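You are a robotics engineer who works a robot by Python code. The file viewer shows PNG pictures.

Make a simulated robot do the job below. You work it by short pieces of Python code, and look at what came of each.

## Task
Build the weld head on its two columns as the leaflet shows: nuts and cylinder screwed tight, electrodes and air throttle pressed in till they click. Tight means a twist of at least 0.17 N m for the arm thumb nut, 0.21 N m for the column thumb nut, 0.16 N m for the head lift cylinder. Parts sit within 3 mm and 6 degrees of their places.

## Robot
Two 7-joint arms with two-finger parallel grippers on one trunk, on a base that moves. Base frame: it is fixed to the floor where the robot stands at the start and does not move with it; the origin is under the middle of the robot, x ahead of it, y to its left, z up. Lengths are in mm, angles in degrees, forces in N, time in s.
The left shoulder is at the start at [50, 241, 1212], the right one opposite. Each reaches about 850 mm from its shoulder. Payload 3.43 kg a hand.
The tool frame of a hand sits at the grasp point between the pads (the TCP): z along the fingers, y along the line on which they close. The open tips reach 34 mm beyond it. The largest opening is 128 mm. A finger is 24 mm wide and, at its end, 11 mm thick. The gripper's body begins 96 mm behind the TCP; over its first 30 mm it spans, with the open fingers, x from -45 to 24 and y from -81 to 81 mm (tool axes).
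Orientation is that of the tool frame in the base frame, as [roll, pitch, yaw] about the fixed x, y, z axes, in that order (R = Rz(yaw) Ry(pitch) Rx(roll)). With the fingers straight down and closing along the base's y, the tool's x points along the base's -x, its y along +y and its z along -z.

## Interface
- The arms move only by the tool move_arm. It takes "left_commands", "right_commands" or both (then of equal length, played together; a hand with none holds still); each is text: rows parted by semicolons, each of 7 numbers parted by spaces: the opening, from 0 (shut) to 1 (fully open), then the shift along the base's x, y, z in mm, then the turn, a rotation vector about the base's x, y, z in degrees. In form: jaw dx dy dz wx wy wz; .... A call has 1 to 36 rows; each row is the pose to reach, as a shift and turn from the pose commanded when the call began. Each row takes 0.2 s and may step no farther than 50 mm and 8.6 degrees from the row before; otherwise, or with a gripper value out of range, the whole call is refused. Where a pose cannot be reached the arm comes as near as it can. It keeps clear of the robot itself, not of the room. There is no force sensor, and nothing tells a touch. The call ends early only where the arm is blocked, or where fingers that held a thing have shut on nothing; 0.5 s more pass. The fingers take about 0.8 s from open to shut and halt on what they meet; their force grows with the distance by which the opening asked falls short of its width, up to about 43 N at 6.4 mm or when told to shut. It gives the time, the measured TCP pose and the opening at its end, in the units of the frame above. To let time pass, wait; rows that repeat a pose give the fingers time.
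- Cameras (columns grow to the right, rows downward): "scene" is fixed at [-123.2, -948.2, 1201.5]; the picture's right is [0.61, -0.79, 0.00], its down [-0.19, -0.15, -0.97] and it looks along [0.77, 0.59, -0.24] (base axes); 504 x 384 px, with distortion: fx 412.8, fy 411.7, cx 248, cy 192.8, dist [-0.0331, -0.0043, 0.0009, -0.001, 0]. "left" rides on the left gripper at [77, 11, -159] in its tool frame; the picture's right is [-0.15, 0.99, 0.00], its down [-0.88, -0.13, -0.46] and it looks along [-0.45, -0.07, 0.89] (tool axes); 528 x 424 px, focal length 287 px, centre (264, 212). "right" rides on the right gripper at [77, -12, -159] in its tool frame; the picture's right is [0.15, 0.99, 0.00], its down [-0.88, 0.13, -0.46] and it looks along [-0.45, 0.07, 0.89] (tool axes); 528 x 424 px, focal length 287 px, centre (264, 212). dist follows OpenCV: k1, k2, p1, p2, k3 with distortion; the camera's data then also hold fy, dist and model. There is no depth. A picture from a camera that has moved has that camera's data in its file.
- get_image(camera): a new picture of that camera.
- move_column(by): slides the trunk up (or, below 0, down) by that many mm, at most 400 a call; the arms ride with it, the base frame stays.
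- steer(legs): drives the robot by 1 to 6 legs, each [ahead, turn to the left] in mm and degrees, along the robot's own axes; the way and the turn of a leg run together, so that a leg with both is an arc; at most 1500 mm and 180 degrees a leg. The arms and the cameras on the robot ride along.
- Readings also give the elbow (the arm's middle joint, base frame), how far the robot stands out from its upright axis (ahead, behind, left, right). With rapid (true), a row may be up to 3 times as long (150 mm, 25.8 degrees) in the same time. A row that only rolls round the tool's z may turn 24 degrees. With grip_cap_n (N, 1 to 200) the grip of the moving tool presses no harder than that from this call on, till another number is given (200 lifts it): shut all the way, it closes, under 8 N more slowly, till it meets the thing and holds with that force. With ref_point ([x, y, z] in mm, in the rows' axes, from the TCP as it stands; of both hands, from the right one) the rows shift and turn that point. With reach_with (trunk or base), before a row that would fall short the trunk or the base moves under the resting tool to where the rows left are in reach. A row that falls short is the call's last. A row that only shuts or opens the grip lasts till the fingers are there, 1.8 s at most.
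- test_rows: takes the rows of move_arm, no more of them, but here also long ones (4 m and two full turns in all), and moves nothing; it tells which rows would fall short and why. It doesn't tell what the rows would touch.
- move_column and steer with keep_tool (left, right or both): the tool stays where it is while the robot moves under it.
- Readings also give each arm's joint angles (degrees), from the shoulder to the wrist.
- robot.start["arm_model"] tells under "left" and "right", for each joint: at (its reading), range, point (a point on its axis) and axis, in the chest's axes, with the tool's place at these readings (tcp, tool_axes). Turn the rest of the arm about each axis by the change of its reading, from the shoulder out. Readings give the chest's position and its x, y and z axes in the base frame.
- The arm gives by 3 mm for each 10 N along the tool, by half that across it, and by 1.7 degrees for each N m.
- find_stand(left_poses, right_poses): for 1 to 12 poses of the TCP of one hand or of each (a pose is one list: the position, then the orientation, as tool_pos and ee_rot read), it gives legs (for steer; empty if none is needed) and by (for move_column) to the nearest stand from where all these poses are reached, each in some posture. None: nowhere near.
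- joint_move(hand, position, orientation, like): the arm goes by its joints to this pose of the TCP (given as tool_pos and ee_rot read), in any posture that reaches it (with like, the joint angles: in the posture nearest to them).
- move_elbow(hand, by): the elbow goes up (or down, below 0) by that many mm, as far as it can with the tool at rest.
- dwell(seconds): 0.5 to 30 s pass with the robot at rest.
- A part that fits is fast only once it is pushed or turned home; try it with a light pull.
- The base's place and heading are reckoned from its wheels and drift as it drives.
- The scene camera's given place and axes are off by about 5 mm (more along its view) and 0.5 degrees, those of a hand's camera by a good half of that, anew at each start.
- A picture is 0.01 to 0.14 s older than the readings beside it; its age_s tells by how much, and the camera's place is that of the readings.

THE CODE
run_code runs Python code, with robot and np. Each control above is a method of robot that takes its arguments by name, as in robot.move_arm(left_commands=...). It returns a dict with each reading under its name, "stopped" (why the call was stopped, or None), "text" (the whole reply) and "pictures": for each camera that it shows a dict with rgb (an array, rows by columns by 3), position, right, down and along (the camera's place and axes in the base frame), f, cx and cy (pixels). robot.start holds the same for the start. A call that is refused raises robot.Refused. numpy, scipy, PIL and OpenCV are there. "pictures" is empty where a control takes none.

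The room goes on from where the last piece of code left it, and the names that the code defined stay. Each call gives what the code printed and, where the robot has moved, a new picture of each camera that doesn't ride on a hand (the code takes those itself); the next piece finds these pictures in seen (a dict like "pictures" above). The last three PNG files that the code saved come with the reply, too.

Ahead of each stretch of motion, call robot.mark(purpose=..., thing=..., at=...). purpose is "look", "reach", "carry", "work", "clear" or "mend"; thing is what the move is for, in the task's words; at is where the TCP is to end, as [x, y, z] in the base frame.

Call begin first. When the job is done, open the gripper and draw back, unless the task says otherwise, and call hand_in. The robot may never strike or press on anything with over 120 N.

Request:
begin()

```text
The code runs in /workdir/runs/start0.
time: 0.0
left_tool_pos: [372.9, -12.3, 1226.1]
left_ee_rot: [180.0, -0.1, 180.0]
left_finger_gap: 127.9
left_joint angles: [129.1, 9.3, -92.0, 84.2, 128.2, -97.9, 76.9]
left_elbow: [291.4, 271.5, 1407.4]
right_tool_pos: [288.8, -333.6, 1171.5]
right_ee_rot: [180.0, -0.1, -179.9]
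right_finger_gap: 128.1
right_joint angles: [0.6, 112.1, 30.9, 124.2, -53.5, 100.9, -136.2]
right_elbow: [62.8, -524.1, 1338.9]
trunk travel left (down, up): [-384.0, 18.0]
robot x, y, heading: [0.9, 2.6, -0.1]
stands out: [418.0, 280.0, 327.0, 597.0]
chest position: [0.8, 0.1, 1212.1]
chest axes: [[1.0, 0.0, 0.0], [0.0, 1.0, 0.0], [0.0, 0.0, 1.0]]
at 0 s; pictures: scene
```

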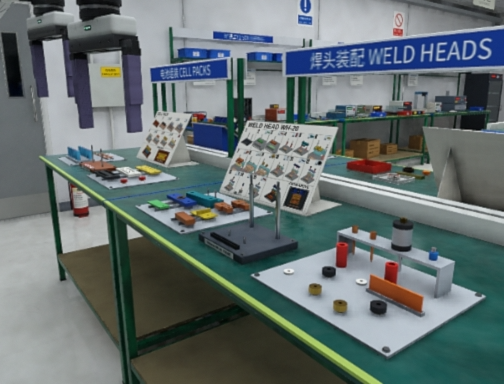

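```python
from PIL import Image
import json
print(robot.start.keys())
print(robot.start['arm_model'])
P={}
for c in ['scene','left','right']:
    r=robot.get_image(camera=c)
    p=r['pictures'][c]
    P[c]=p
    print(c,{k:v for k,v in p.items() if k!='rgb'})
    im=Image.fromarray(p['rgb']); im=im.resize((im.width*3,im.height*3),Image.LANCZOS); im.save(c+'.png')
print(r['text'])
```

```text
dict_keys(['stopped', 'text', 'time', 'left_tool_pos', 'left_ee_rot', 'left_finger_gap', 'left_joint angles', 'left_elbow', 'right_tool_pos', 'right_ee_rot', 'right_finger_gap', 'right_joint angles', 'right_elbow', 'trunk travel left (down, up)', 'robot x, y, heading', 'stands out', 'chest position', 'chest axes', 'pictures', 'arm_model'])
{'left': {'at': [129.14, 9.34, -92.0, 84.19, 128.16, -97.92, 76.91], 'range': [[-66.0, 170.0], [-23.0, 147.0], [-147.0, 147.0], [2.0, 144.0], [-164.0, 164.0], [-115.0, 115.0], [-172.0, 172.0]], 'point': [[50.0, 176.8, 0.0], [50.0, 241.2, 0.0], [121.2, 256.2, 57.9], [290.2, 271.8, 194.6], [326.7, 184.4, 220.1], [372.5, -12.4, 248.2], [372.5, -12.4, 193.2]], 'axis': [[0.0, -1.0, 0.0], [-0.6312, 0.0, 0.7756], [-0.7654, -0.1624, -0.6228], [0.6264, 0.0344, -0.7787], [-0.2245, 0.9646, -0.138], [-0.974, -0.2267, 0.0], [-0.0001, 0.0001, 1.0]], 'slides': [False, False, False, False, False, False, False], 'tcp': [372.5, -12.4, 12.2], 'tool_axes': [[-1.0, -0.0002, -0.0001], [-0.0002, 1.0, -0.0001], [0.0001, -0.0001, -1.0]]}, 'right': {'at': [0.64, 112.13, 30.86, 124.2, -53.46, 100.88, -136.15], 'range': [[-66.0, 170.0], [-23.0, 147.0], [-147.0, 147.0], [2.0, 144.0], [-164.0, 164.0], [-115.0, 115.0], [-172.0, 172.0]], 'point': [[50.0, -176.7, 0.0], [50.0, -241.1, 0.0], [49.6, -327.3, 35.0], [65.8, -524.4, 126.5], [143.2, -472.3, 156.3], [287.7, -333.4, 194.9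], [287.6, -333.4, 139.9]], 'axis': [[0.0, -1.0, 0.0], [-0.9999, 0.0, -0.0111], [-0.0042, -0.9263, 0.3767], [-0.5218, 0.3234, 0.7894], [0.7079, 0.6805, 0.1891], [-0.6931, 0.7208, 0.0007], [-0.0003, 0.0008, -1.0]], 'slides': [False, False, False, False, False, False, False], 'tcp': [287.6, -333.2, -41.1], 'tool_axes': [[-1.0, -0.0005, 0.0003], [-0.0005, 1.0, 0.0008], [-0.0003, 0.0008, -1.0]]}}
scene {'position': array([-123.2, -948.2, 1201.5]), 'right': array([ 0.6091, -0.7931,  0.    ]), 'down': array([-0.19  , -0.1459, -0.9709]), 'along': array([ 0.77  ,  0.5914, -0.2396]), 'f': 412.8, 'cx': 248.0, 'cy': 192.8, 'fy': 411.7, 'dist': array([-0.0331, -0.0043,  0.0009, -0.001 ,  0.    ]), 'model': 'radial', 'age_s': 0.12}
left {'position': array([ 296. ,    0. , 1383.2]), 'right': array([ 0.1454,  0.9893, -0.001 ]), 'down': array([ 0.8806, -0.129 ,  0.4559]), 'along': array([ 0.4509, -0.0672, -0.8901]), 'f': 287.2, 'cx': 264.0, 'cy': 212.0, 'age_s': 0.12}
right {'position': array([ 209.8, -344.7, 1329.5]), 'right': array([-0.1473,  0.989 ,  0.001 ]), 'down': array([0.8806, 0.1307, 0.4555]), 'along': array([ 0.4503,  0.068 , -0.8903]), 'f': 287.2, 'cx': 264.0, 'cy': 212.0, 'age_s': 0.1}
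taken
at 0 s; pictures: scene.png, left.png, right.png
```

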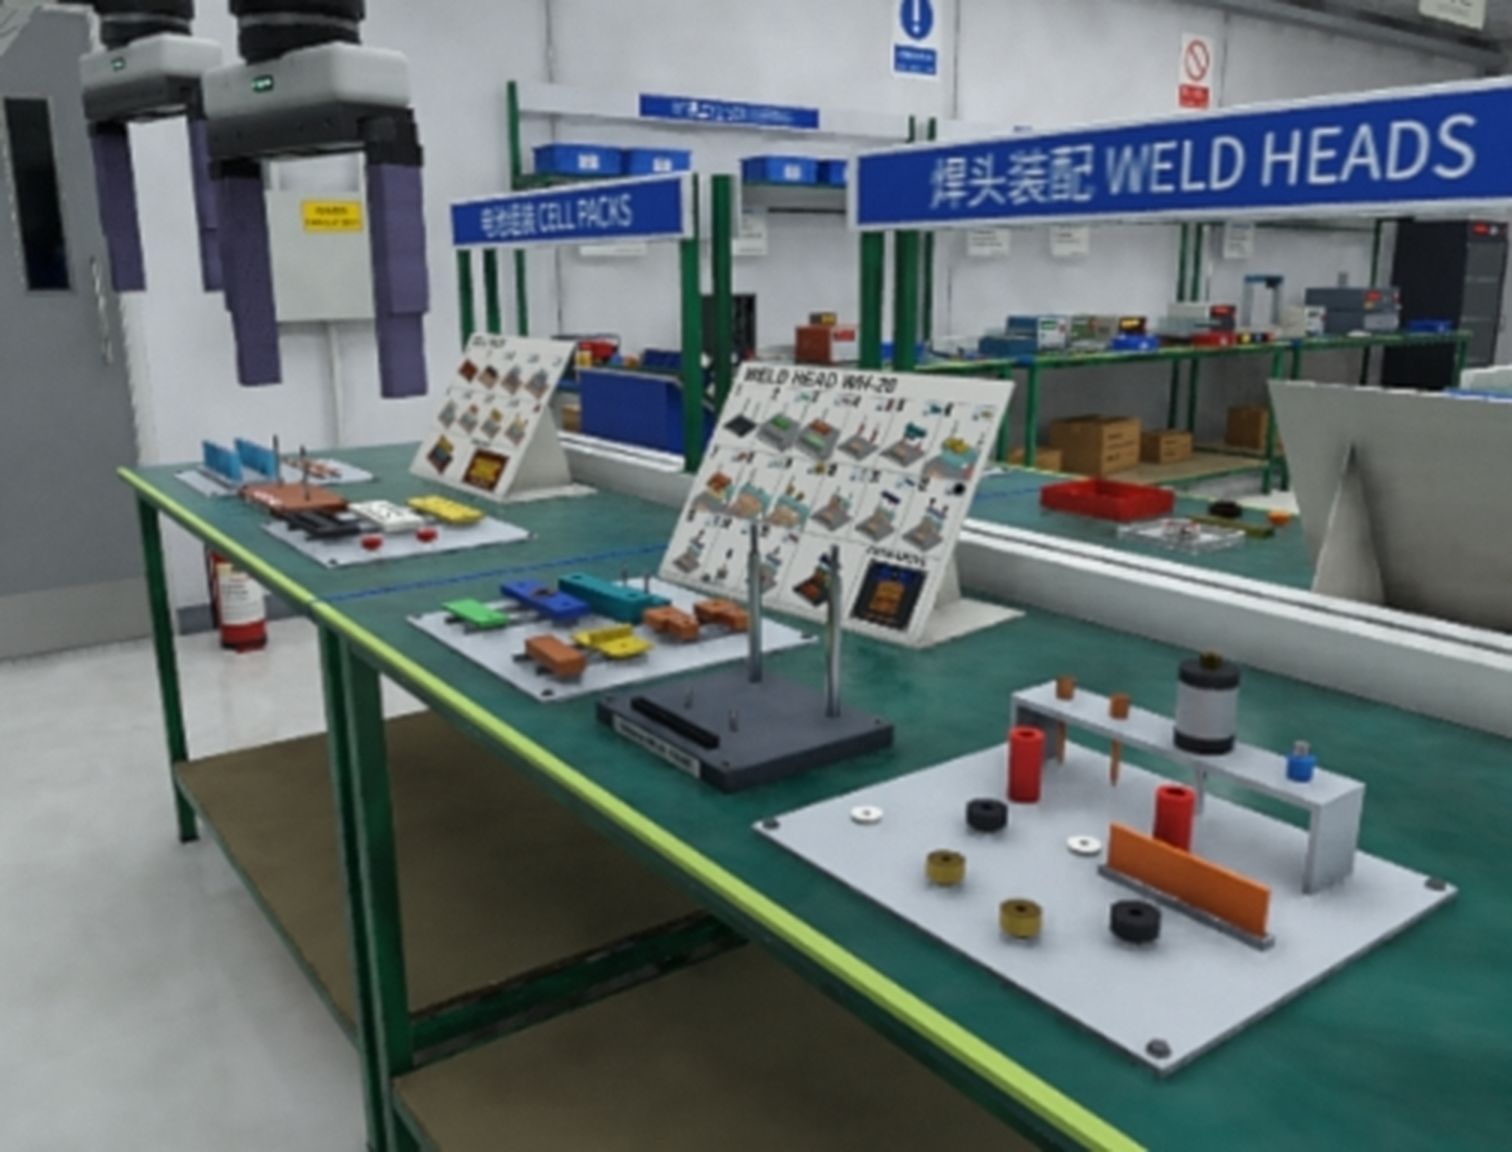

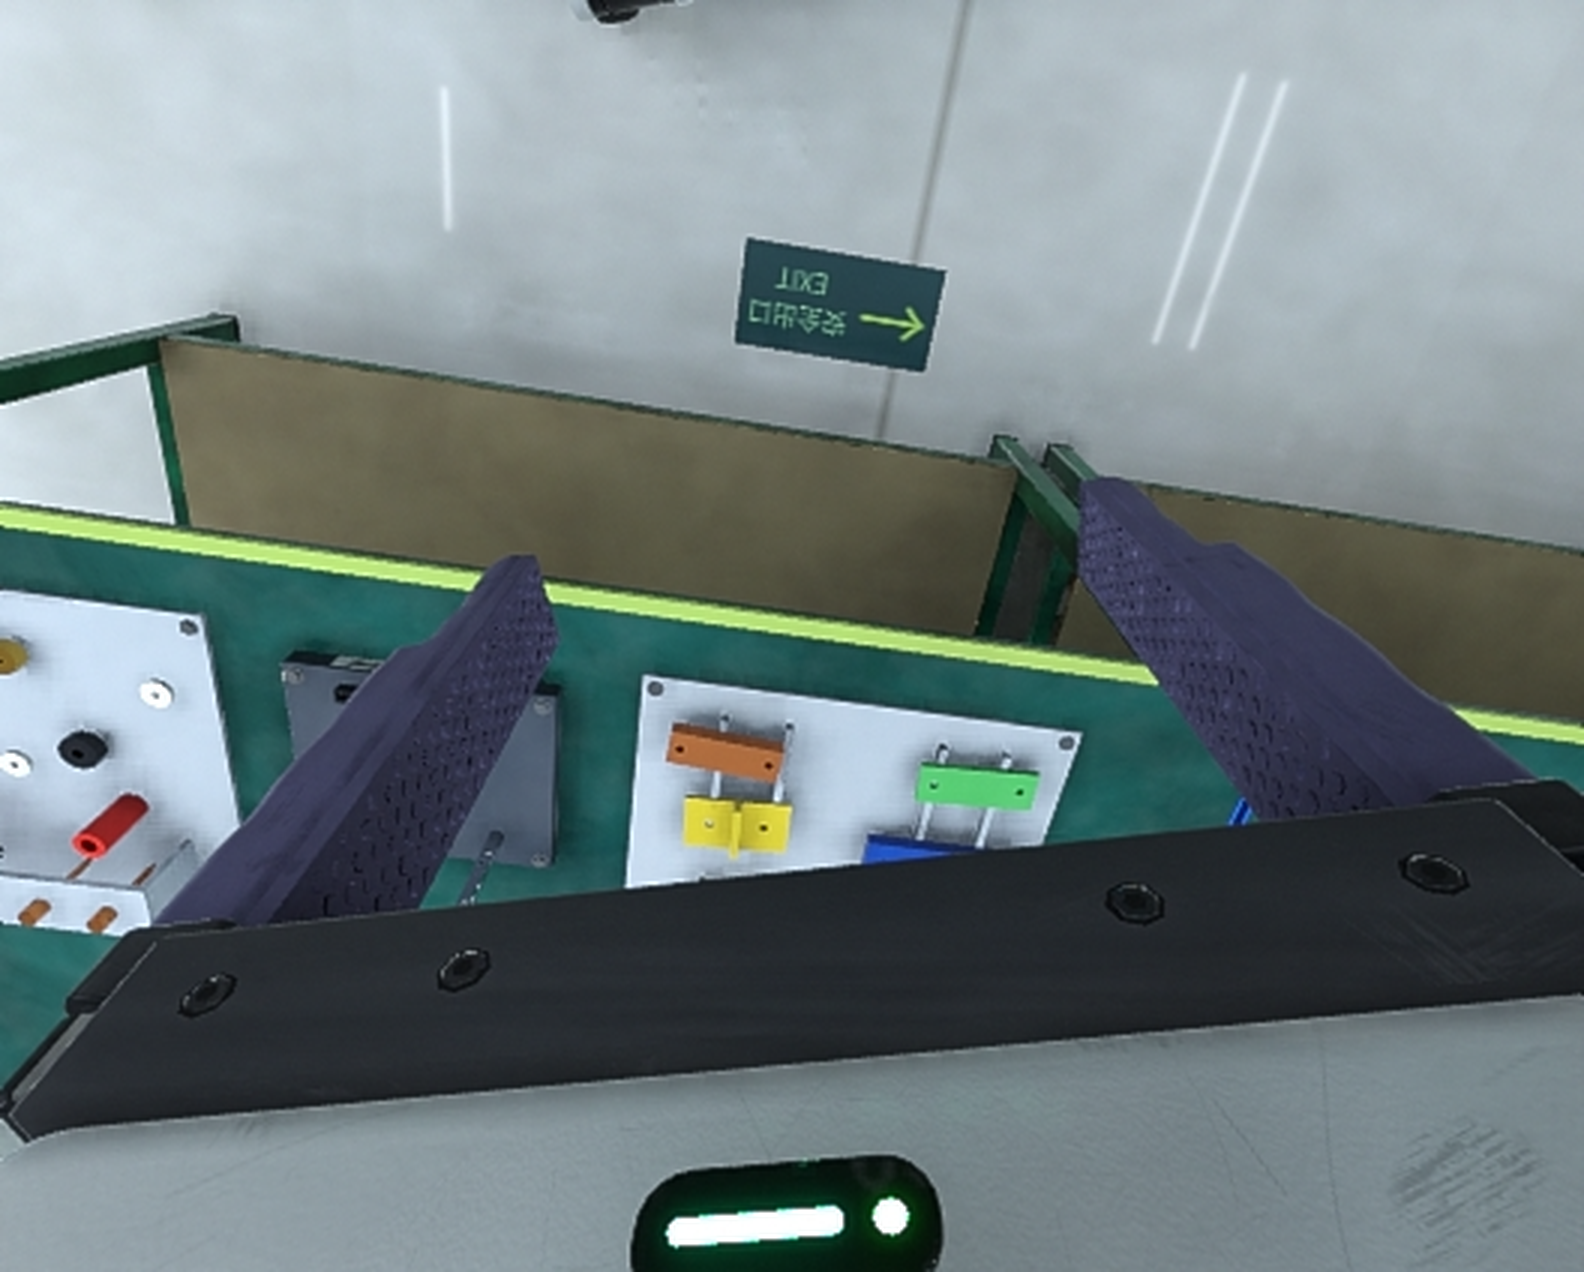

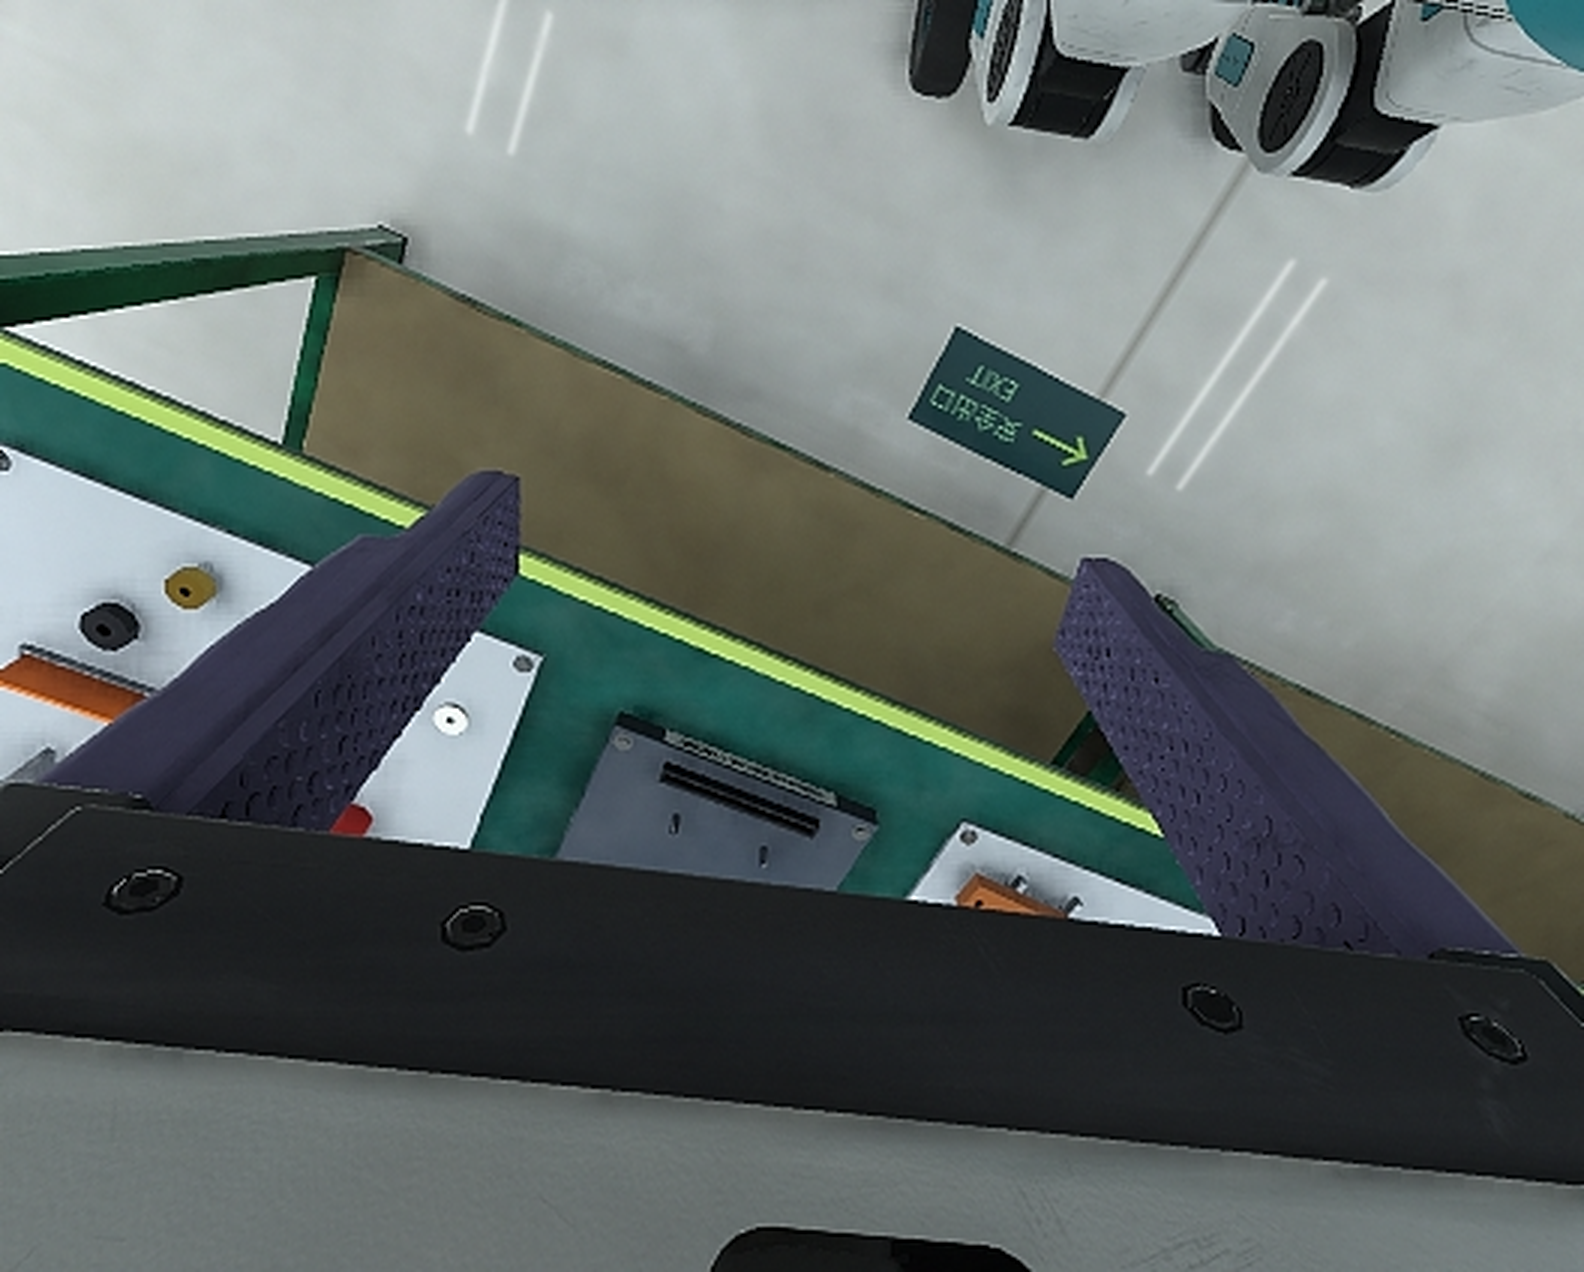

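```python
import cv2, time
from scipy.spatial.transform import Rotation as Rot
from scipy.optimize import least_squares
np.set_printoptions(precision=2,suppress=True,linewidth=160)
def ray(p,u,v):
    if 'dist' in p:
        K=np.array([[p['f'],0,p['cx']],[0,p.get('fy',p['f']),p['cy']],[0,0,1]])
        x,y=cv2.undistortPoints(np.array([[[u,v]]],float),K,np.array(p['dist']))[0,0]
    else:
        x=(u-p['cx'])/p['f']; y=(v-p['cy'])/p['f']
    d=x*np.array(p['right'])+y*np.array(p['down'])+np.array(p['along'])
    return np.array(p['position'],float),d/np.linalg.norm(d)
def proj(p,X):
    X=np.atleast_2d(np.array(X,float))-p['position']
    z=X@p['along']; x=X@p['right']/z; y=X@p['down']/z
    if 'dist' in p:
        k1,k2,p1,p2,k3=p['dist']; r2=x*x+y*y; s=1+k1*r2+k2*r2**2+k3*r2**3
        x,y=x*s+2*p1*x*y+p2*(r2+2*x*x), y*s+p1*(r2+2*y*y)+2*p2*x*y
    return np.c_[p['f']*x+p['cx'],p.get('fy',p['f'])*y+p['cy']]
def onz(p,u,v,z):
    o,d=ray(p,u,v); return o+d*(z-o[2])/d[2]
def tri(obs):
    A=np.zeros((3,3));b=np.zeros(3)
    for p,u,v in obs:
        o,d=ray(p,u,v);M=np.eye(3)-np.outer(d,d);A+=M;b+=M@o
    X=np.linalg.solve(A,b)
    return X,[float(np.round(np.linalg.norm(proj(p,X)[0]-[u,v]),2)) for p,u,v in obs]
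S,L,R=P['scene'],P['left'],P['right']
def t3(*obs): return tri([(p,(u+.5)/3-.5,(v+.5)/3-.5) for p,u,v in obs])
print('right tray near-left screw',t3((S,771,824),(L,189,627),(R,523,663)))
print('left tray near-right screw',t3((S,547,693),(L,655,688),(R,967,836)))
print('left tray near-left screw',t3((S,415,620),(L,1066,742)))
print('right tray near-right',t3((S,1158,1048),(R,1,460)))
print('washer',t3((S,866,814),(L,156,694),(R,450,720)))
print('base near right',t3((S,724,768),(L,292,676),(R,622,741)))
print('base near left',t3((S,611,704),(L,543,705),(R,861,832)))
def crop(p,u0,v0,u1,v1,k,name):
    im=Image.fromarray(p['rgb'] if isinstance(p,dict) else p).crop((u0,v0,u1,v1)); im=im.resize((im.width*k,im.height*k),Image.BICUBIC); im.save(name)
def avg(c,n=6):
    ps=[robot.get_image(camera=c)['pictures'][c] for i in range(n)]
    p=dict(ps[-1]); p['rgb']=np.mean([q['rgb'].astype(float) for q in ps],0).round().astype(np.uint8)
    p['noise']=np.std([q['rgb'].astype(float) for q in ps],0).mean()
    return p
Sa=avg('scene',4); print(Sa['noise'])
crop(Sa,215,115,345,220,11,'leaf.png')
crop(Sa,130,170,305,270,9,'a.png')
```

```text
right tray near-left screw (array([ 510.77, -479.14,  827.22]), [3.03, 3.11, 1.19])
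left tray near-right screw (array([ 609.39, -153.53,  828.28]), [2.12, 2.29, 0.5])
left tray near-left screw (array([702.63, 152.88, 826.09]), [0.96, 1.3])
right tray near-right (array([ 416.55, -785.63,  832.84]), [2.09, 1.85])
washer (array([ 559.24, -526.8 ,  830.89]), [2.58, 3.21, 1.16])
base near right (array([ 552.1 , -408.62,  840.57]), [0.99, 1.63, 0.98])
base near left (array([ 607.39, -235.82,  837.46]), [1.87, 2.37, 0.6])
0.6024581986030183
at 0 s; pictures: leaf.png, a.png
```

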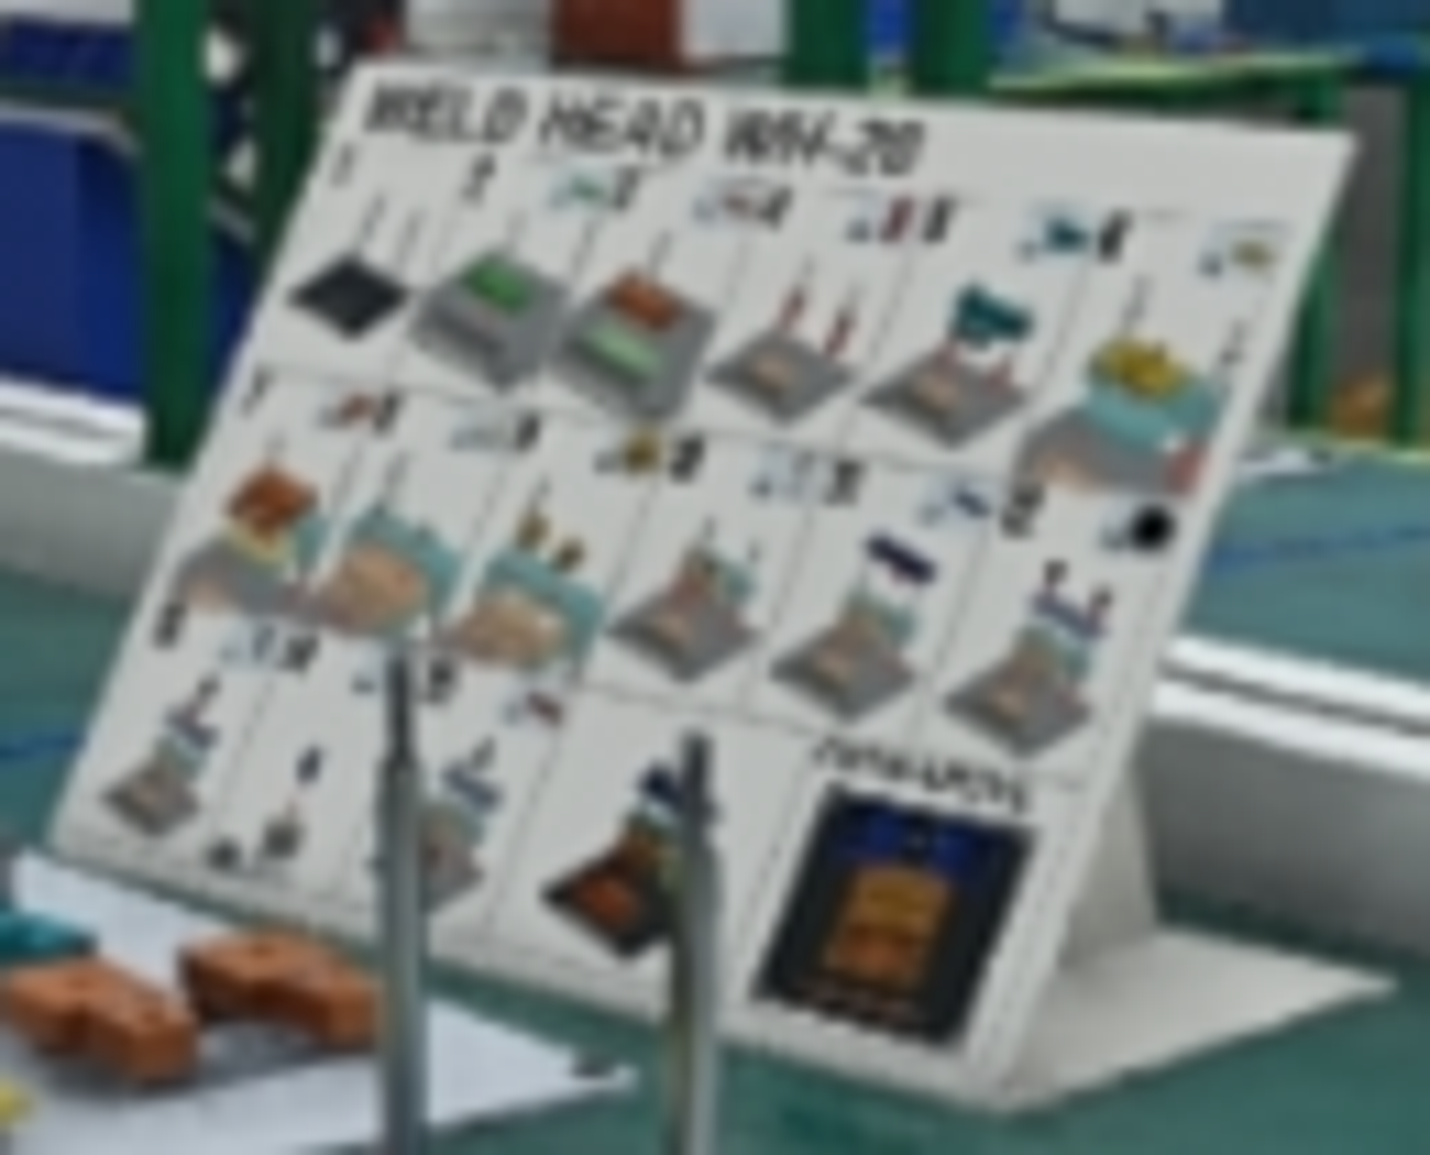

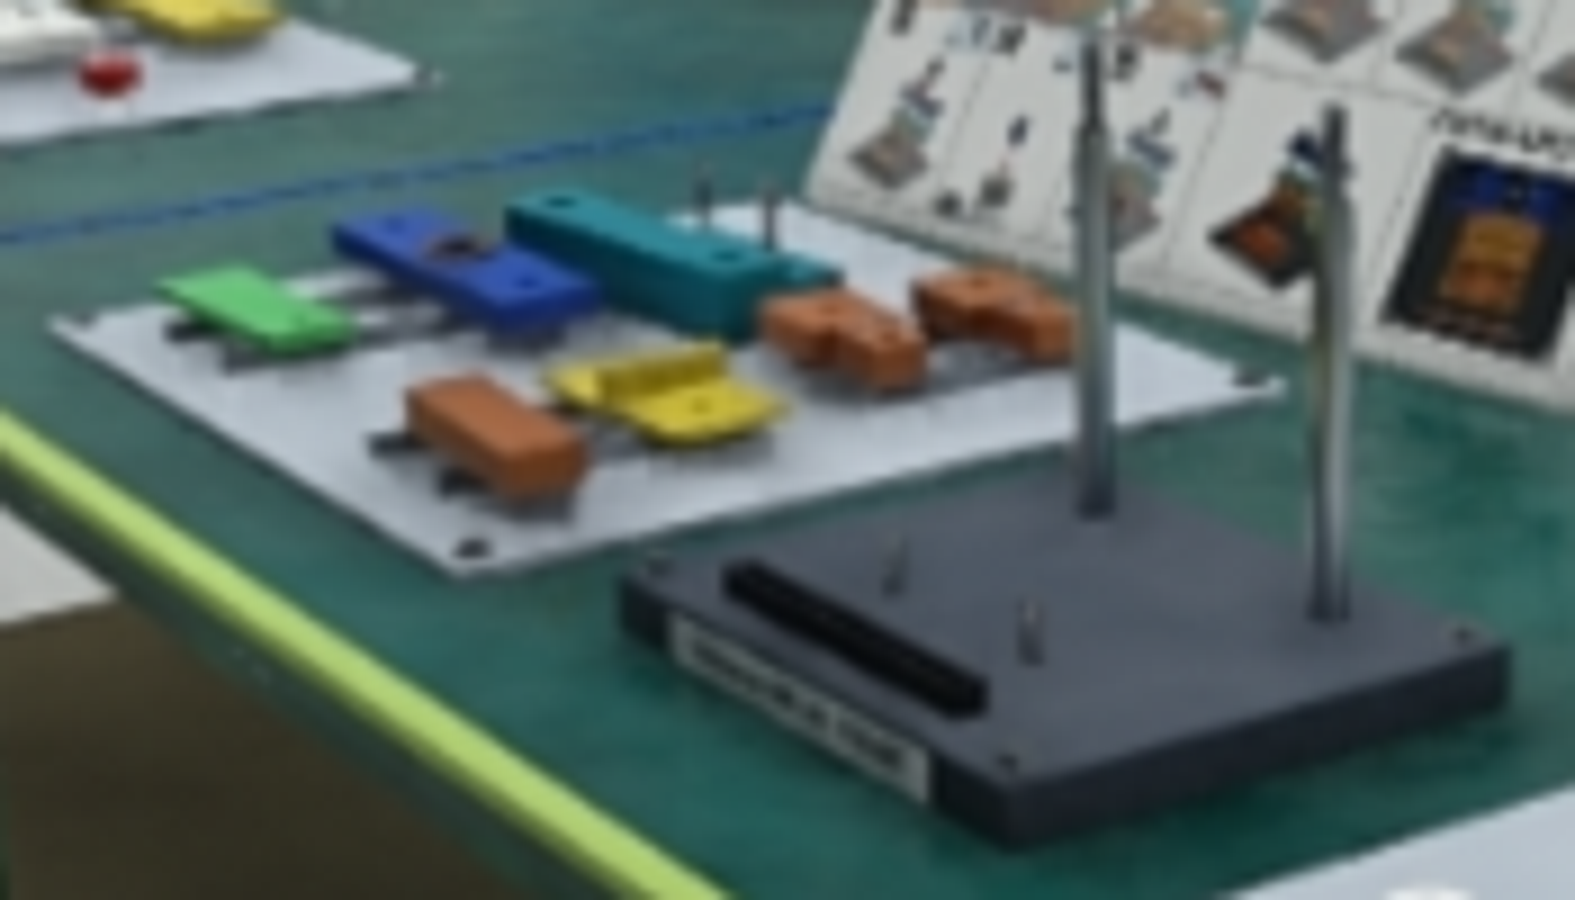

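```python
TH=np.radians(-17.0)
def toB(X):
    X=np.array(X,float); c,s=np.cos(TH),np.sin(TH); return np.array([c*X[0]+s*X[1],-s*X[0]+c*X[1],X[2]])
def frB(X):
    X=np.array(X,float); c,s=np.cos(TH),np.sin(TH); return np.array([c*X[0]-s*X[1],s*X[0]+c*X[1],X[2]])
def z3(p,u,v,z): return onz(p,(u+.5)/3-.5,(v+.5)/3-.5,z)
for n,p,u,v,z in [('edge',L,0,505,822),('edge',L,1140,662,822),('edge',R,0,330,822),('edge',R,1140,800,822),
  ('wheel',R,1090,138,60),('wheel',R,1370,190,60),('wheel',R,940,97,60),('leg',R,404,245,0),('leg',L,236,325,0),('leg',L,1005,440,0),
  ('green',S,475,612,840),('blue',S,545,595,845),('teal',S,610,592,855),('arm1',S,672,615,850),('arm2',S,720,608,850),('yellow',S,612,645,840),('anvil',S,555,650,850),
  ('ltray far r',S,806,636,828),('rtray far r',S,1435,885,828),('col l',S,755,681,840),('col r',S,833,716,840),
  ('leaf bl',S,660,575,824),('leaf br',S,917,648,824),('red1',S,1024,797,828),('red2',S,1172,860,828),('rack',S,1330,885,828),('guard',S,1185,905,830),('post',S,880,500,824)]:
    X=z3(p,u,v,z); print(n,X,toB(X))
```

```text
edge [ 402.6  -560.58  822.  ] [ 548.91 -418.38  822.  ]
edge [638.25 209.5  822.  ] [549.11 386.95 822.  ]
edge [ 340.88 -772.86  822.  ] [ 551.95 -639.43  822.  ]
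edge [561.87 -34.64 822.  ] [547.45 131.15 822.  ]
wheel [88.24 21.95 60.  ] [77.97 46.79 60.  ]
wheel [ 91.19 402.28  60.  ] [-30.41 411.36  60.  ]
wheel [  72.94 -177.51   60.  ] [ 121.65 -148.43   60.  ]
leg [ 350.45 -875.03    0.  ] [ 590.97 -734.34    0.  ]
leg [ 345.87 -865.75    0.  ] [ 583.88 -726.8     0.  ]
leg [692.82 286.1    0.  ] [578.9  476.16   0.  ]
green [738.35  88.57 840.  ] [680.19 300.57 840.  ]
blue [824.08  67.72 845.  ] [768.27 305.7  845.  ]
teal [851.27  -8.85 855.  ] [816.66 240.42 855.  ]
arm1 [ 833.94 -115.44  850.  ] [831.25 133.42 850.  ]
arm2 [ 887.13 -138.08  850.  ] [888.74 127.33 850.  ]
yellow [ 739.06 -117.8   840.  ] [741.21 103.43 840.  ]
anvil [ 669.68 -108.73  850.  ] [672.21  91.82 850.  ]
ltray far r [ 917.12 -230.85  828.  ] [944.54  47.38 828.  ]
rtray far r [ 701.93 -865.92  828.  ] [ 924.43 -622.86  828.  ]
col l [ 735.99 -299.83  840.  ] [791.49 -71.54 840.  ]
col r [ 702.15 -407.69  840.  ] [ 790.67 -184.59  840.  ]
leaf bl [1042.01   85.09  824.  ] [971.6  386.03 824.  ]
leaf br [ 962.31 -339.92  824.  ] [1019.65  -43.71  824.  ]
red1 [ 671.01 -597.15  828.  ] [ 816.28 -374.87  828.  ]
red2 [ 636.14 -719.28  828.  ] [ 818.64 -501.86  828.  ]
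rack [ 661.96 -811.77  828.  ] [ 870.38 -582.76  828.  ]
guard [ 577.43 -747.37  830.  ] [ 770.71 -545.89  830.  ]
post [1685.68  147.84  824.  ] [1568.8   634.23  824.  ]
at 0 s; pictures: none, as the robot has not moved
```

```python
def pose(u,v,z,yaw=0):
    X=frB([u,v,z]); y=(180+np.degrees(TH)+yaw+180)%360-180
    return [float(X[0]),float(X[1]),float(X[2]),180.0,0.0,float(y)]
lp=[pose(680,300,865),pose(768,305,865,90),pose(830,280,865,-90),pose(900,127,865),pose(672,92,865),pose(790,-128,1080,90),pose(790,-128,1080,-90),pose(690,-128,875)]
rp=[pose(680,-350,865),pose(890,-560,930),pose(890,-340,1030),pose(790,-128,1150),pose(790,-128,1050,90),pose(660,-128,890,90),pose(770,-545,880,90)]
r=robot.find_stand(left_poses=lp,right_poses=rp); print(r['text'] if isinstance(r,dict) else r)
lp2=lp+[pose(980,127,865)]; rp2=rp+[pose(960,-400,865)]
r=robot.find_stand(left_poses=lp2,right_poses=rp2); print(r['text'] if isinstance(r,dict) else r)
for uu in (930,950,1000,1020,1050):
    lp2=[pose(uu,106,865)]; rp2=[pose(uu,-376,865)]
    r=robot.find_stand(left_poses=lp2,right_poses=rp2); print(uu,r['text'] if isinstance(r,dict) else r)
crop(R,290,0,528,100,6,'a.png')
print([m for m in dir(robot) if not m.startswith('_')])
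```

```text
legs: None
by: None
legs: None
by: None
930 legs: None
by: None
950 legs: None
by: None
1000 legs: None
by: None
1020 legs: None
by: None
1050 legs: None
by: None
['Refused', 'start']
at 0 s; pictures: scene, a.png
```

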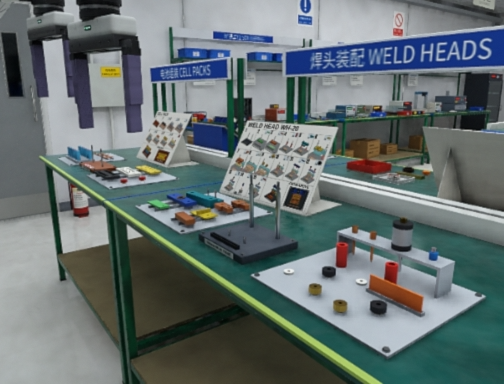

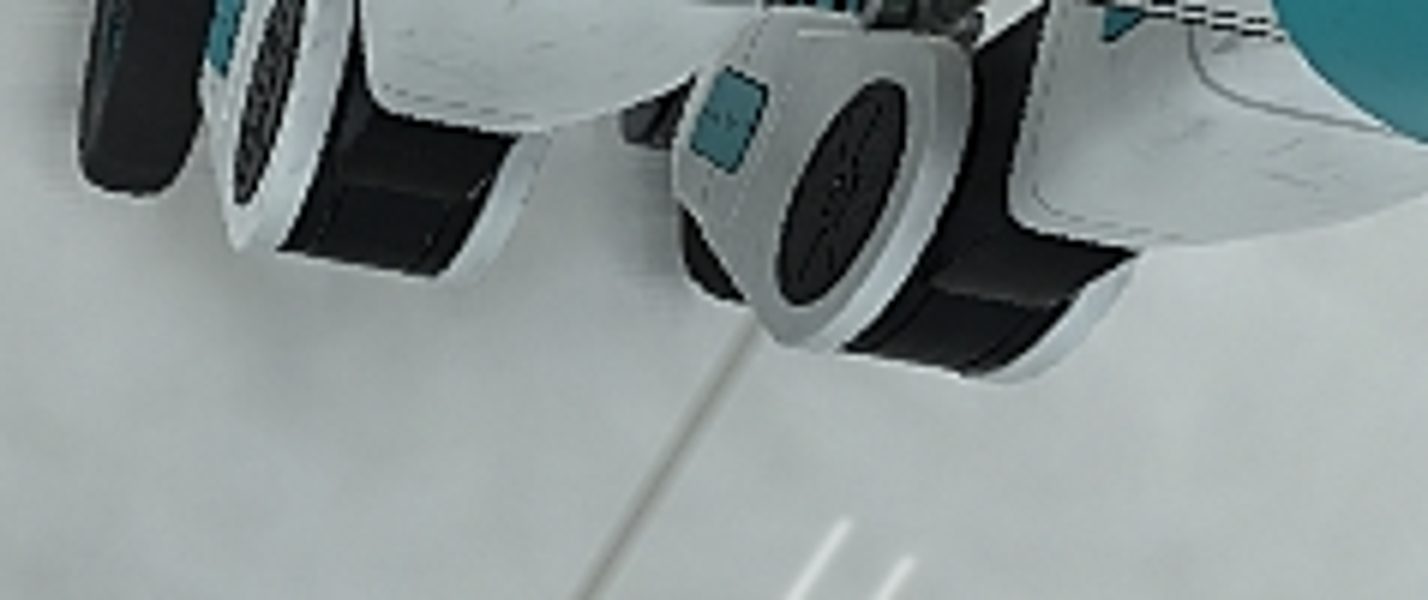

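```python
for uu in (650,700,750,800,850,880,900):
    r=robot.find_stand(left_poses=[pose(uu,106,865)],right_poses=[pose(uu,-376,865)]); print(uu,r['legs'],r['by'])
for uu in (800,850,900,950,1000):
    r=robot.find_stand(left_poses=[pose(uu,241,865)]); print('L',uu,r['legs'],r['by'])
AM=robot.start['arm_model']
def fk(h,q,full=False):
    m=AM[h]; Rm=np.eye(3); t=np.zeros(3); pts=[]; axs=[]
    for i in range(7):
        a=np.array(m['axis'][i]); a/=np.linalg.norm(a); p=np.array(m['point'][i])
        pts.append(Rm@p+t); axs.append(Rm@a)
        Ri=Rot.from_rotvec(a*np.radians(q[i]-m['at'][i])).as_matrix()
        t=t+Rm@(p-Ri@p); Rm=Rm@Ri
    X=Rm@np.array(m['tcp'])+t; A=Rm@np.array(m['tool_axes']).T
    return (X,A,np.array(pts),np.array(axs)) if full else (X,A)
for h in ('left','right'):
    X,A,pts,axs=fk(h,np.zeros(7),True); print(h,X,A,pts,axs)
```

```text
650 [[0.0, -18.4], [237.2, 0.0], [0.0, 18.4]] 0.0
700 [[0.0, -33.7], [270.4, 0.0], [0.0, 33.7]] 0.0
750 [[0.0, -33.7], [270.4, 0.0], [0.0, 18.7]] 0.0
800 [[0.0, -45.0], [318.2, 0.0], [0.0, 30.0]] 0.0
850 [[0.0, -45.0], [318.2, 0.0], [0.0, 30.0]] -100.0
880 [[0.0, -45.0], [318.2, 0.0], [0.0, 30.0]] -100.0
900 [[0.0, -45.0], [318.2, 0.0], [0.0, 30.0]] -100.0
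L 800 [[0.0, -18.4], [237.2, 0.0], [0.0, -11.6]] 0.0
L 850 [[0.0, -33.7], [270.4, 0.0], [0.0, 3.7]] -100.0
L 900 [[0.0, -18.4], [237.2, 0.0], [0.0, -41.6]] 0.0
L 950 [[0.0, 14.0], [309.2, 0.0], [0.0, -74.0]] -100.0
L 1000 [[0.0, 14.0], [309.2, 0.0], [0.0, -104.0]] -100.0
left [  49.75  241.32 -846.03] [[-1. -0. -0.]
 [-0.  1.  0.]
 [ 0.  0. -1.]] [[  50.    176.8     0.  ]
 [  50.    241.2     0.  ]
 [  49.96  241.11  -92.99]
 [  69.86  241.19 -310.  ]
 [  49.85  241.21 -406.03]
 [  49.8   241.24 -610.03]
 [  49.79  241.25 -665.03]] [[ 0. -1.  0.]
 [ 1.  0. -0.]
 [ 0. -0.  1.]
 [ 0. -1. -0.]
 [-0. -0.  1.]
 [ 0. -1. -0.]
 [ 0. -0.  1.]]
right [  50.17 -241.07 -846.01] [[-1. -0. -0.]
 [-0.  1. -0.]
 [ 0. -0. -1.]] [[  50.   -176.7     0.  ]
 [  50.   -241.1     0.  ]
 [  49.98 -241.05  -93.04]
 [  70.04 -241.09 -310.02]
 [  50.05 -241.08 -405.9 ]
 [  50.03 -241.08 -610.01]
 [  50.12 -241.11 -665.01]] [[ 0. -1.  0.]
 [-1.  0.  0.]
 [-0. -0. -1.]
 [-0. -1.  0.]
 [-0.  0. -1.]
 [-0. -1.  0.]
 [-0. -0. -1.]]
at 0 s; pictures: scene
```

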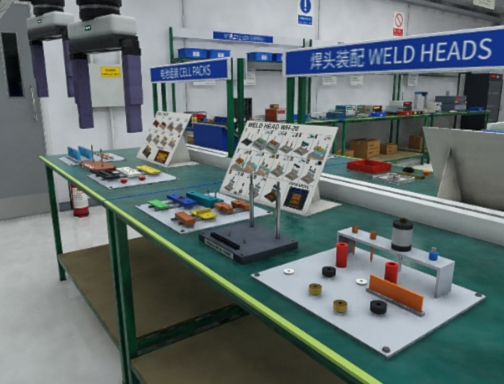

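```python
for (u,v) in [(1040,135),(1125,120),(1270,172),(1385,190),(940,97),(1520,120),(1584,70),(1235,148)]:
    o,d=ray(R,u/3,v/3); print((u,v),[np.round(o+d*(y-o[1])/d[1]) for y in (-200,-150,-100,-50,0,50,100,150,200)])
for (u,v) in [(612,25),(680,5),(575,10)]:
    o,d=ray(L,u/3,v/3); print('L',(u,v),[np.round(o+d*(z-o[2])/d[2]) for z in (100,200,300,400,500)])
def Rtool(yaw_base_deg):  # fingers down; yaw 0 = tool x toward -x
    return Rot.from_euler('z',yaw_base_deg,degrees=True).as_matrix()@np.diag([-1.,1,-1])
def ik(h,X,A,q0,w=0.0):
    lo,hi=np.array(AM[h]['range']).T
    q0=np.clip(np.array(q0,float),lo+1.01,hi-1.01)
    def f(q):
        x,a=fk(h,q); return np.r_[x-X,300*Rot.from_matrix(a@A.T).as_rotvec(),w*(q-q0)]
    s=least_squares(f,q0,bounds=(lo+1,hi-1),max_nfev=60)
    return s.x,np.linalg.norm(s.fun[:6])
q0={'left':robot.start['left_joint angles'],'right':robot.start['right_joint angles']}
for U0 in (300,330):
  print('U0',U0)
  for h,pl in (('left',[(680,300,865),(768,305,865),(830,280,865),(900,127,865),(672,92,865),(790,-128,1080),(690,-128,875)]),('right',[(680,-350,865),(890,-560,930),(890,-340,1030),(790,-128,1150),(660,-128,890)])):
    for (u,v,z) in pl:
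        q,e=ik(h,np.array([u-U0,v+135,z-1212.]),Rtool(0),q0[h],0.01); print(h,(u,v,z),q.round(),round(e,1))
```

```text
(1040, 135) [array([ 155., -200.,  725.]), array([ 137., -150.,  517.]), array([ 118., -100.,  308.]), array([ 99., -50.,  99.]), array([  80.,    0., -109.]), array([  61.,   50., -318.]), array([  42.,  100., -527.]), array([  24.,  150., -735.]), array([   5.,  200., -944.])]
(1125, 120) [array([ 158., -200.,  877.]), array([ 140., -150.,  721.]), array([ 122., -100.,  565.]), array([104., -50., 408.]), array([ 86.,   0., 252.]), array([68., 50., 96.]), array([ 50., 100., -61.]), array([  32.,  150., -217.]), array([  14.,  200., -373.])]
(1270, 172) [array([ 182., -200., 1029.]), array([ 172., -150.,  925.]), array([ 162., -100.,  821.]), array([153., -50., 717.]), array([143.,  -0., 613.]), array([133.,  50., 509.]), array([124., 100., 406.]), array([114., 150., 302.]), array([104., 200., 198.])]
(1385, 190) [array([ 187., -200., 1090.]), array([ 179., -150., 1008.]), array([ 171., -100.,  925.]), array([164., -50., 843.]), array([156.,   0., 760.]), array([148.,  50., 677.]), array([140., 100., 595.]), array([132., 150., 512.]), array([124., 200., 429.])]
(940, 97) [array([  93., -200.,  240.]), array([  53., -150., -136.]), array([  12., -100., -512.]), array([ -28.,  -50., -889.]), array([  -68.,     0., -1265.]), array([ -108.,    50., -1641.]), array([ -149.,   100., -2018.]), array([ -189.,   150., -2394.]), array([ -229.,   200., -2770.])]
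(1520, 120) [array([ 174., -200., 1126.]), array([ 162., -150., 1055.]), array([ 150., -100.,  985.]), array([138., -50., 915.]), array([126.,   0., 844.]), array([113.,  50., 774.]), array([101., 100., 703.]), array([ 89., 150., 633.]), array([ 77., 200., 562.])]
(1584, 70) [array([ 167., -200., 1137.]), array([ 152., -150., 1070.]), array([ 137., -100., 1003.]), array([123., -50., 936.]), array([108.,   0., 870.]), array([ 93.,  50., 803.]), array([ 78., 100., 736.]), array([ 63., 150., 670.]), array([ 49., 200., 603.])]
(1235, 148) [array([ 174., -200.,  999.]), array([ 162., -150.,  885.]), array([ 149., -100.,  771.]), array([137., -50., 656.]), array([125.,   0., 542.]), array([112.,  50., 428.]), array([100., 100., 314.]), array([ 88., 150., 199.]), array([ 75., 200.,  85.])]
L (612, 25) [array([  80., -193.,  100.]), array([  97., -178.,  200.]), array([ 114., -163.,  300.]), array([ 131., -148.,  400.]), array([ 148., -133.,  500.])]
L (680, 5) [array([  73., -106.,  100.]), array([ 90., -98., 200.]), array([108., -90., 300.]), array([125., -81., 400.]), array([142., -73., 500.])]
L (575, 10) [array([  59., -234.,  100.]), array([  77., -216.,  200.]), array([  96., -197.,  300.]), array([ 114., -179.,  400.]), array([ 133., -161.,  500.])]
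U0 300
left (680, 300, 865) [ 102.   79. -124.  106.   86.  -68.   27.] 0.0
left (768, 305, 865) [  98.   64. -122.   85.   96.  -66.   19.] 0.0
left (830, 280, 865) [  93.   52. -117.   70.  101.  -67.   16.] 0.0
left (900, 127, 865) [  88.   27. -111.   54.  101.  -71.   25.] 0.0
left (672, 92, 865) [  99.   51. -124.  120.   82.  -64.   69.] 0.0
left (790, -128, 1080) [ 113.    8. -104.   75.  114.  -86.   63.] 0.0
left (690, -128, 875) [  95.   11. -114.   99.   92.  -66.   87.] 0.0
right (680, -350, 865) [ -65.  144.   35.  118.  -88.   47. -109.] 0.0
right (890, -560, 930) [ -65.  143.   28.   65.  -50.   59. -171.] 31.4
right (890, -340, 1030) [ -65.  146.   60.   79.  -67.   75. -143.] 44.1
right (790, -128, 1150) [ -65.  146.   87.  101.  -68.   82. -112.] 120.8
right (660, -128, 890) [-65. 146.  54. 127. -86.  49. -94.] 127.7
U0 330
left (680, 300, 865) [ 101.   85. -123.  112.   82.  -69.   28.] 0.0
left (768, 305, 865) [ 100.   69. -123.   93.   93.  -66.   22.] 0.0
left (830, 280, 865) [  96.   57. -120.   79.   98.  -66.   20.] 0.0
left (900, 127, 865) [  90.   33. -112.   66.   99.  -69.   32.] 0.0
left (672, 92, 865) [  98.   54. -124.  126.   78.  -65.   74.] 0.0
left (790, -128, 1080) [ 114.   11. -103.   83.  115.  -85.   68.] 0.0
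left (690, -128, 875) [  95.   11. -114.  105.   89.  -66.   94.] 0.0
right (680, -350, 865) [ -65.  141.   36.  124.  -94.   48. -103.] 0.0
right (890, -560, 930) [ -65.  139.   31.   68.  -54.   61. -171.] 13.7
right (890, -340, 1030) [ -65.  146.   61.   81.  -67.   77. -140.] 24.8
right (790, -128, 1150) [ -65.  146.   88.  104.  -68.   84. -109.] 111.3
right (660, -128, 890) [-65. 146.  55. 131. -88.  49. -90.] 125.0
at 0 s; pictures: none, as the robot has not moved
```

```python
T=frB([330,-135,0]); d=T[:2]-np.array([0.8,0.1]); a=np.degrees(np.arctan2(d[1],d[0])); n=np.linalg.norm(d)
print(T,a,n)
robot.mark(purpose='reach',thing='weld head base on the bench',at=[float(x) for x in frB([330+372,-135-12,1225])])
r=robot.steer(legs=[[0,float(a)],[float(n),0],[0,float(-17-a)]])
print(r['text'])
def snap(c,name=None,k=3):
    r=robot.get_image(camera=c); p=r['pictures'][c]
    if name:
        im=Image.fromarray(p['rgb']); im=im.resize((im.width*k,im.height*k),Image.BICUBIC); im.save(name)
    return p
L1=snap('left','left.png',2); R1=snap('right','right.png',2)
for p in (L1,R1): print({k:v for k,v in p.items() if k!='rgb'})
print(robot.get_image(camera='left').keys())
```

```text
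[ 276.11 -225.58    0.  ] -39.34295179112602 355.9901545520526
time: 8.5
left_tool_pos: [526.1, -451.7, 1224.7]
left_ee_rot: [-179.9, 0.1, 140.3]
left_finger_gap: 127.9
left_joint angles: [129.1, 9.4, -92.0, 84.3, 128.1, -98.0, 76.9]
left_elbow: [640.7, -181.0, 1405.4]
right_tool_pos: [254.3, -645.1, 1171.3]
right_ee_rot: [-179.9, -0.1, 140.4]
right_finger_gap: 128.1
right_joint angles: [0.7, 112.1, 30.8, 124.2, -53.5, 100.9, -136.2]
right_elbow: [-36.8, -651.4, 1339.1]
trunk travel left (down, up): [-384.0, 18.0]
robot x, y, heading: [244.2, -202.9, -39.5]
stands out: [418.0, 280.0, 328.0, 597.0]
chest position: [246.8, -204.4, 1212.4]
chest axes: [[0.7698, -0.6382, 0.0], [0.6382, 0.7698, 0.0], [0.0, 0.0, 1.0]]
stopped in leg 2: the robot was blocked (the scanner: something stands in the base's way); the commanded pose is now the measured one
{'position': array([ 474.7, -394.5, 1383.7]), 'right': array([ 0.74,  0.67, -0.  ]), 'down': array([ 0.59, -0.66,  0.46]), 'along': array([ 0.3 , -0.34, -0.89]), 'f': 287.2, 'cx': 264.0, 'cy': 212.0, 'age_s': 0.089}
{'position': array([ 187.6, -605.3, 1330.9]), 'right': array([0.52, 0.86, 0.  ]), 'down': array([ 0.76, -0.46,  0.46]), 'along': array([ 0.39, -0.24, -0.89]), 'f': 287.2, 'cx': 264.0, 'cy': 212.0, 'age_s': 0.103}
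dict_keys(['stopped', 'text', 'taken', 'pictures'])
at 9 s; pictures: scene, left.png, right.png
```

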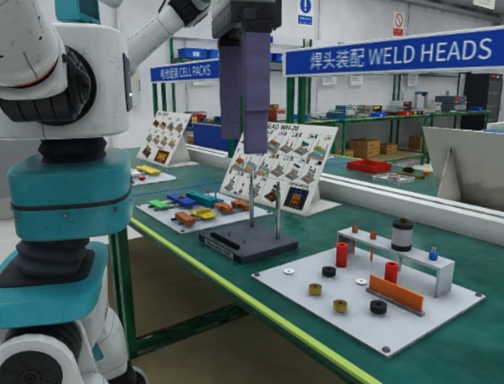

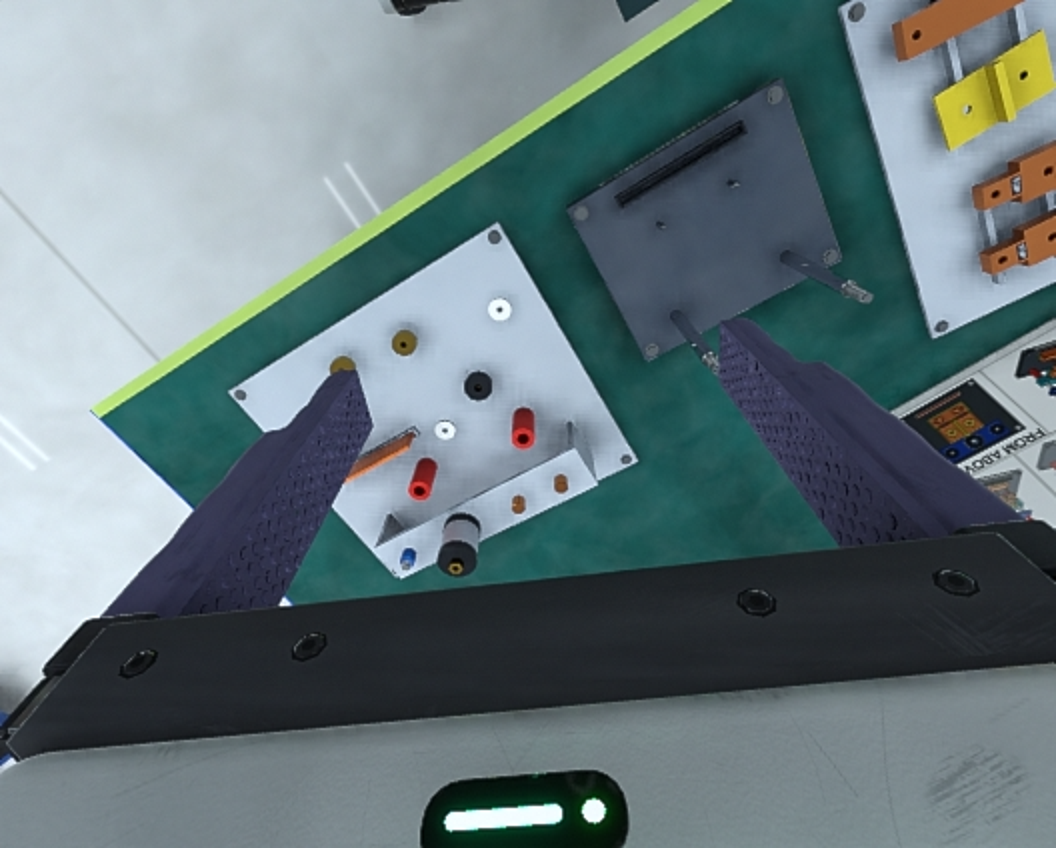

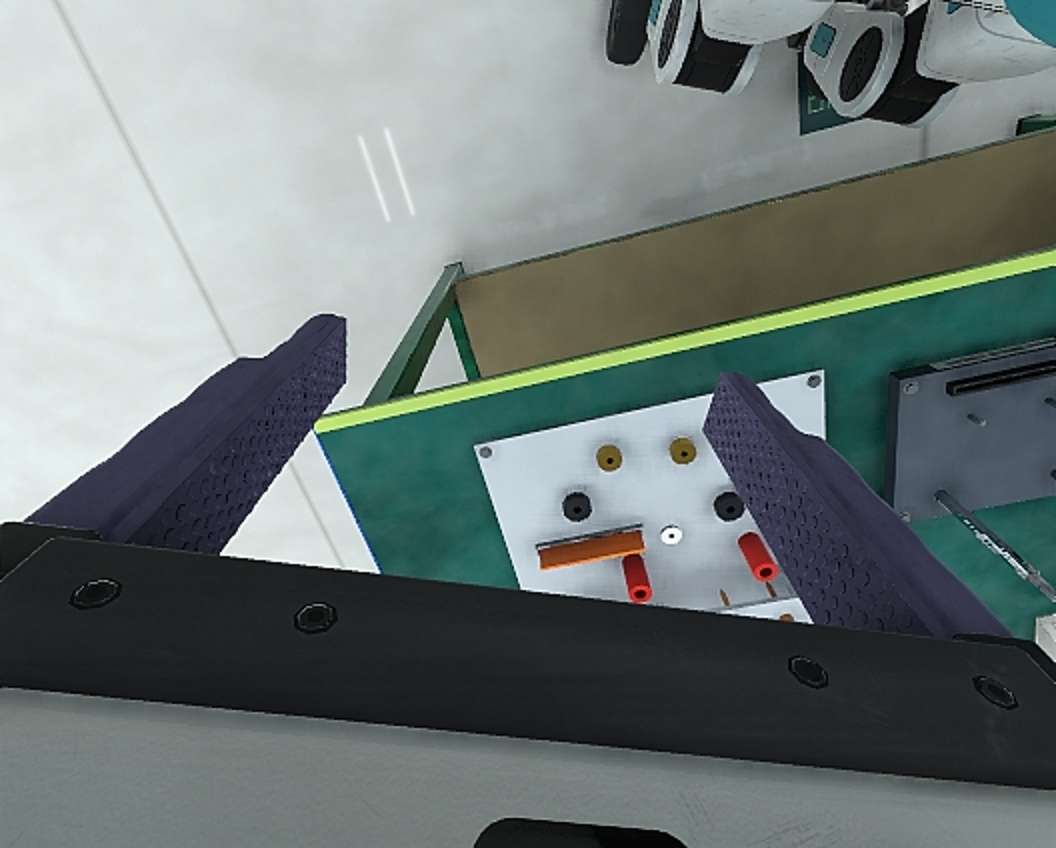

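```python
r=robot.steer(legs=[[35,22.6]])
print(r['text'])
L2=snap('left','left.png',2); R2=snap('right','right.png',2)
for p in (L2,R2): print({k:(v.tolist() if hasattr(v,'tolist') else v) for k,v in p.items() if k!='rgb'})
print(toB(r['chest position']))
```

```text
time: 11.2
left_tool_pos: [541.0, -441.3, 1224.4]
left_ee_rot: [179.9, 0.0, 143.0]
left_finger_gap: 127.9
left_joint angles: [129.1, 9.4, -92.0, 84.3, 128.1, -98.0, 76.9]
left_elbow: [648.7, -165.4, 1406.9]
right_tool_pos: [278.7, -646.5, 1171.4]
right_ee_rot: [179.9, 0.0, 143.1]
right_finger_gap: 128.1
right_joint angles: [0.7, 112.1, 30.8, 124.2, -53.5, 100.9, -136.2]
right_elbow: [-12.0, -662.9, 1339.5]
trunk travel left (down, up): [-384.0, 18.0]
robot x, y, heading: [249.9, -208.7, -36.9]
stands out: [418.0, 280.0, 328.0, 597.0]
chest position: [250.9, -207.8, 1212.0]
chest axes: [[0.799, -0.6014, 0.0], [0.6014, 0.799, 0.0], [0.0, 0.0, 1.0]]
stopped in leg 1: the robot was blocked (the scanner: something stands in the base's way); the commanded pose is now the measured one
{'position': [487.0, -385.5, 1382.9], 'right': [0.7125, 0.7016, -0.0004], 'down': [0.6246, -0.634, 0.4559], 'along': [0.3196, -0.3252, -0.89], 'f': 287.2, 'cx': 264.0, 'cy': 212.0, 'age_s': 0.097}
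{'position': [209.8, -610.2, 1328.9], 'right': [0.4779, 0.8784, 0.0003], 'down': [0.7818, -0.4254, 0.456], 'along': [0.4007, -0.2176, -0.89], 'f': 287.2, 'cx': 264.0, 'cy': 212.0, 'age_s': 0.11}
[ 300.69 -125.36 1212.  ]
at 11 s; pictures: scene, left.png, right.png
```

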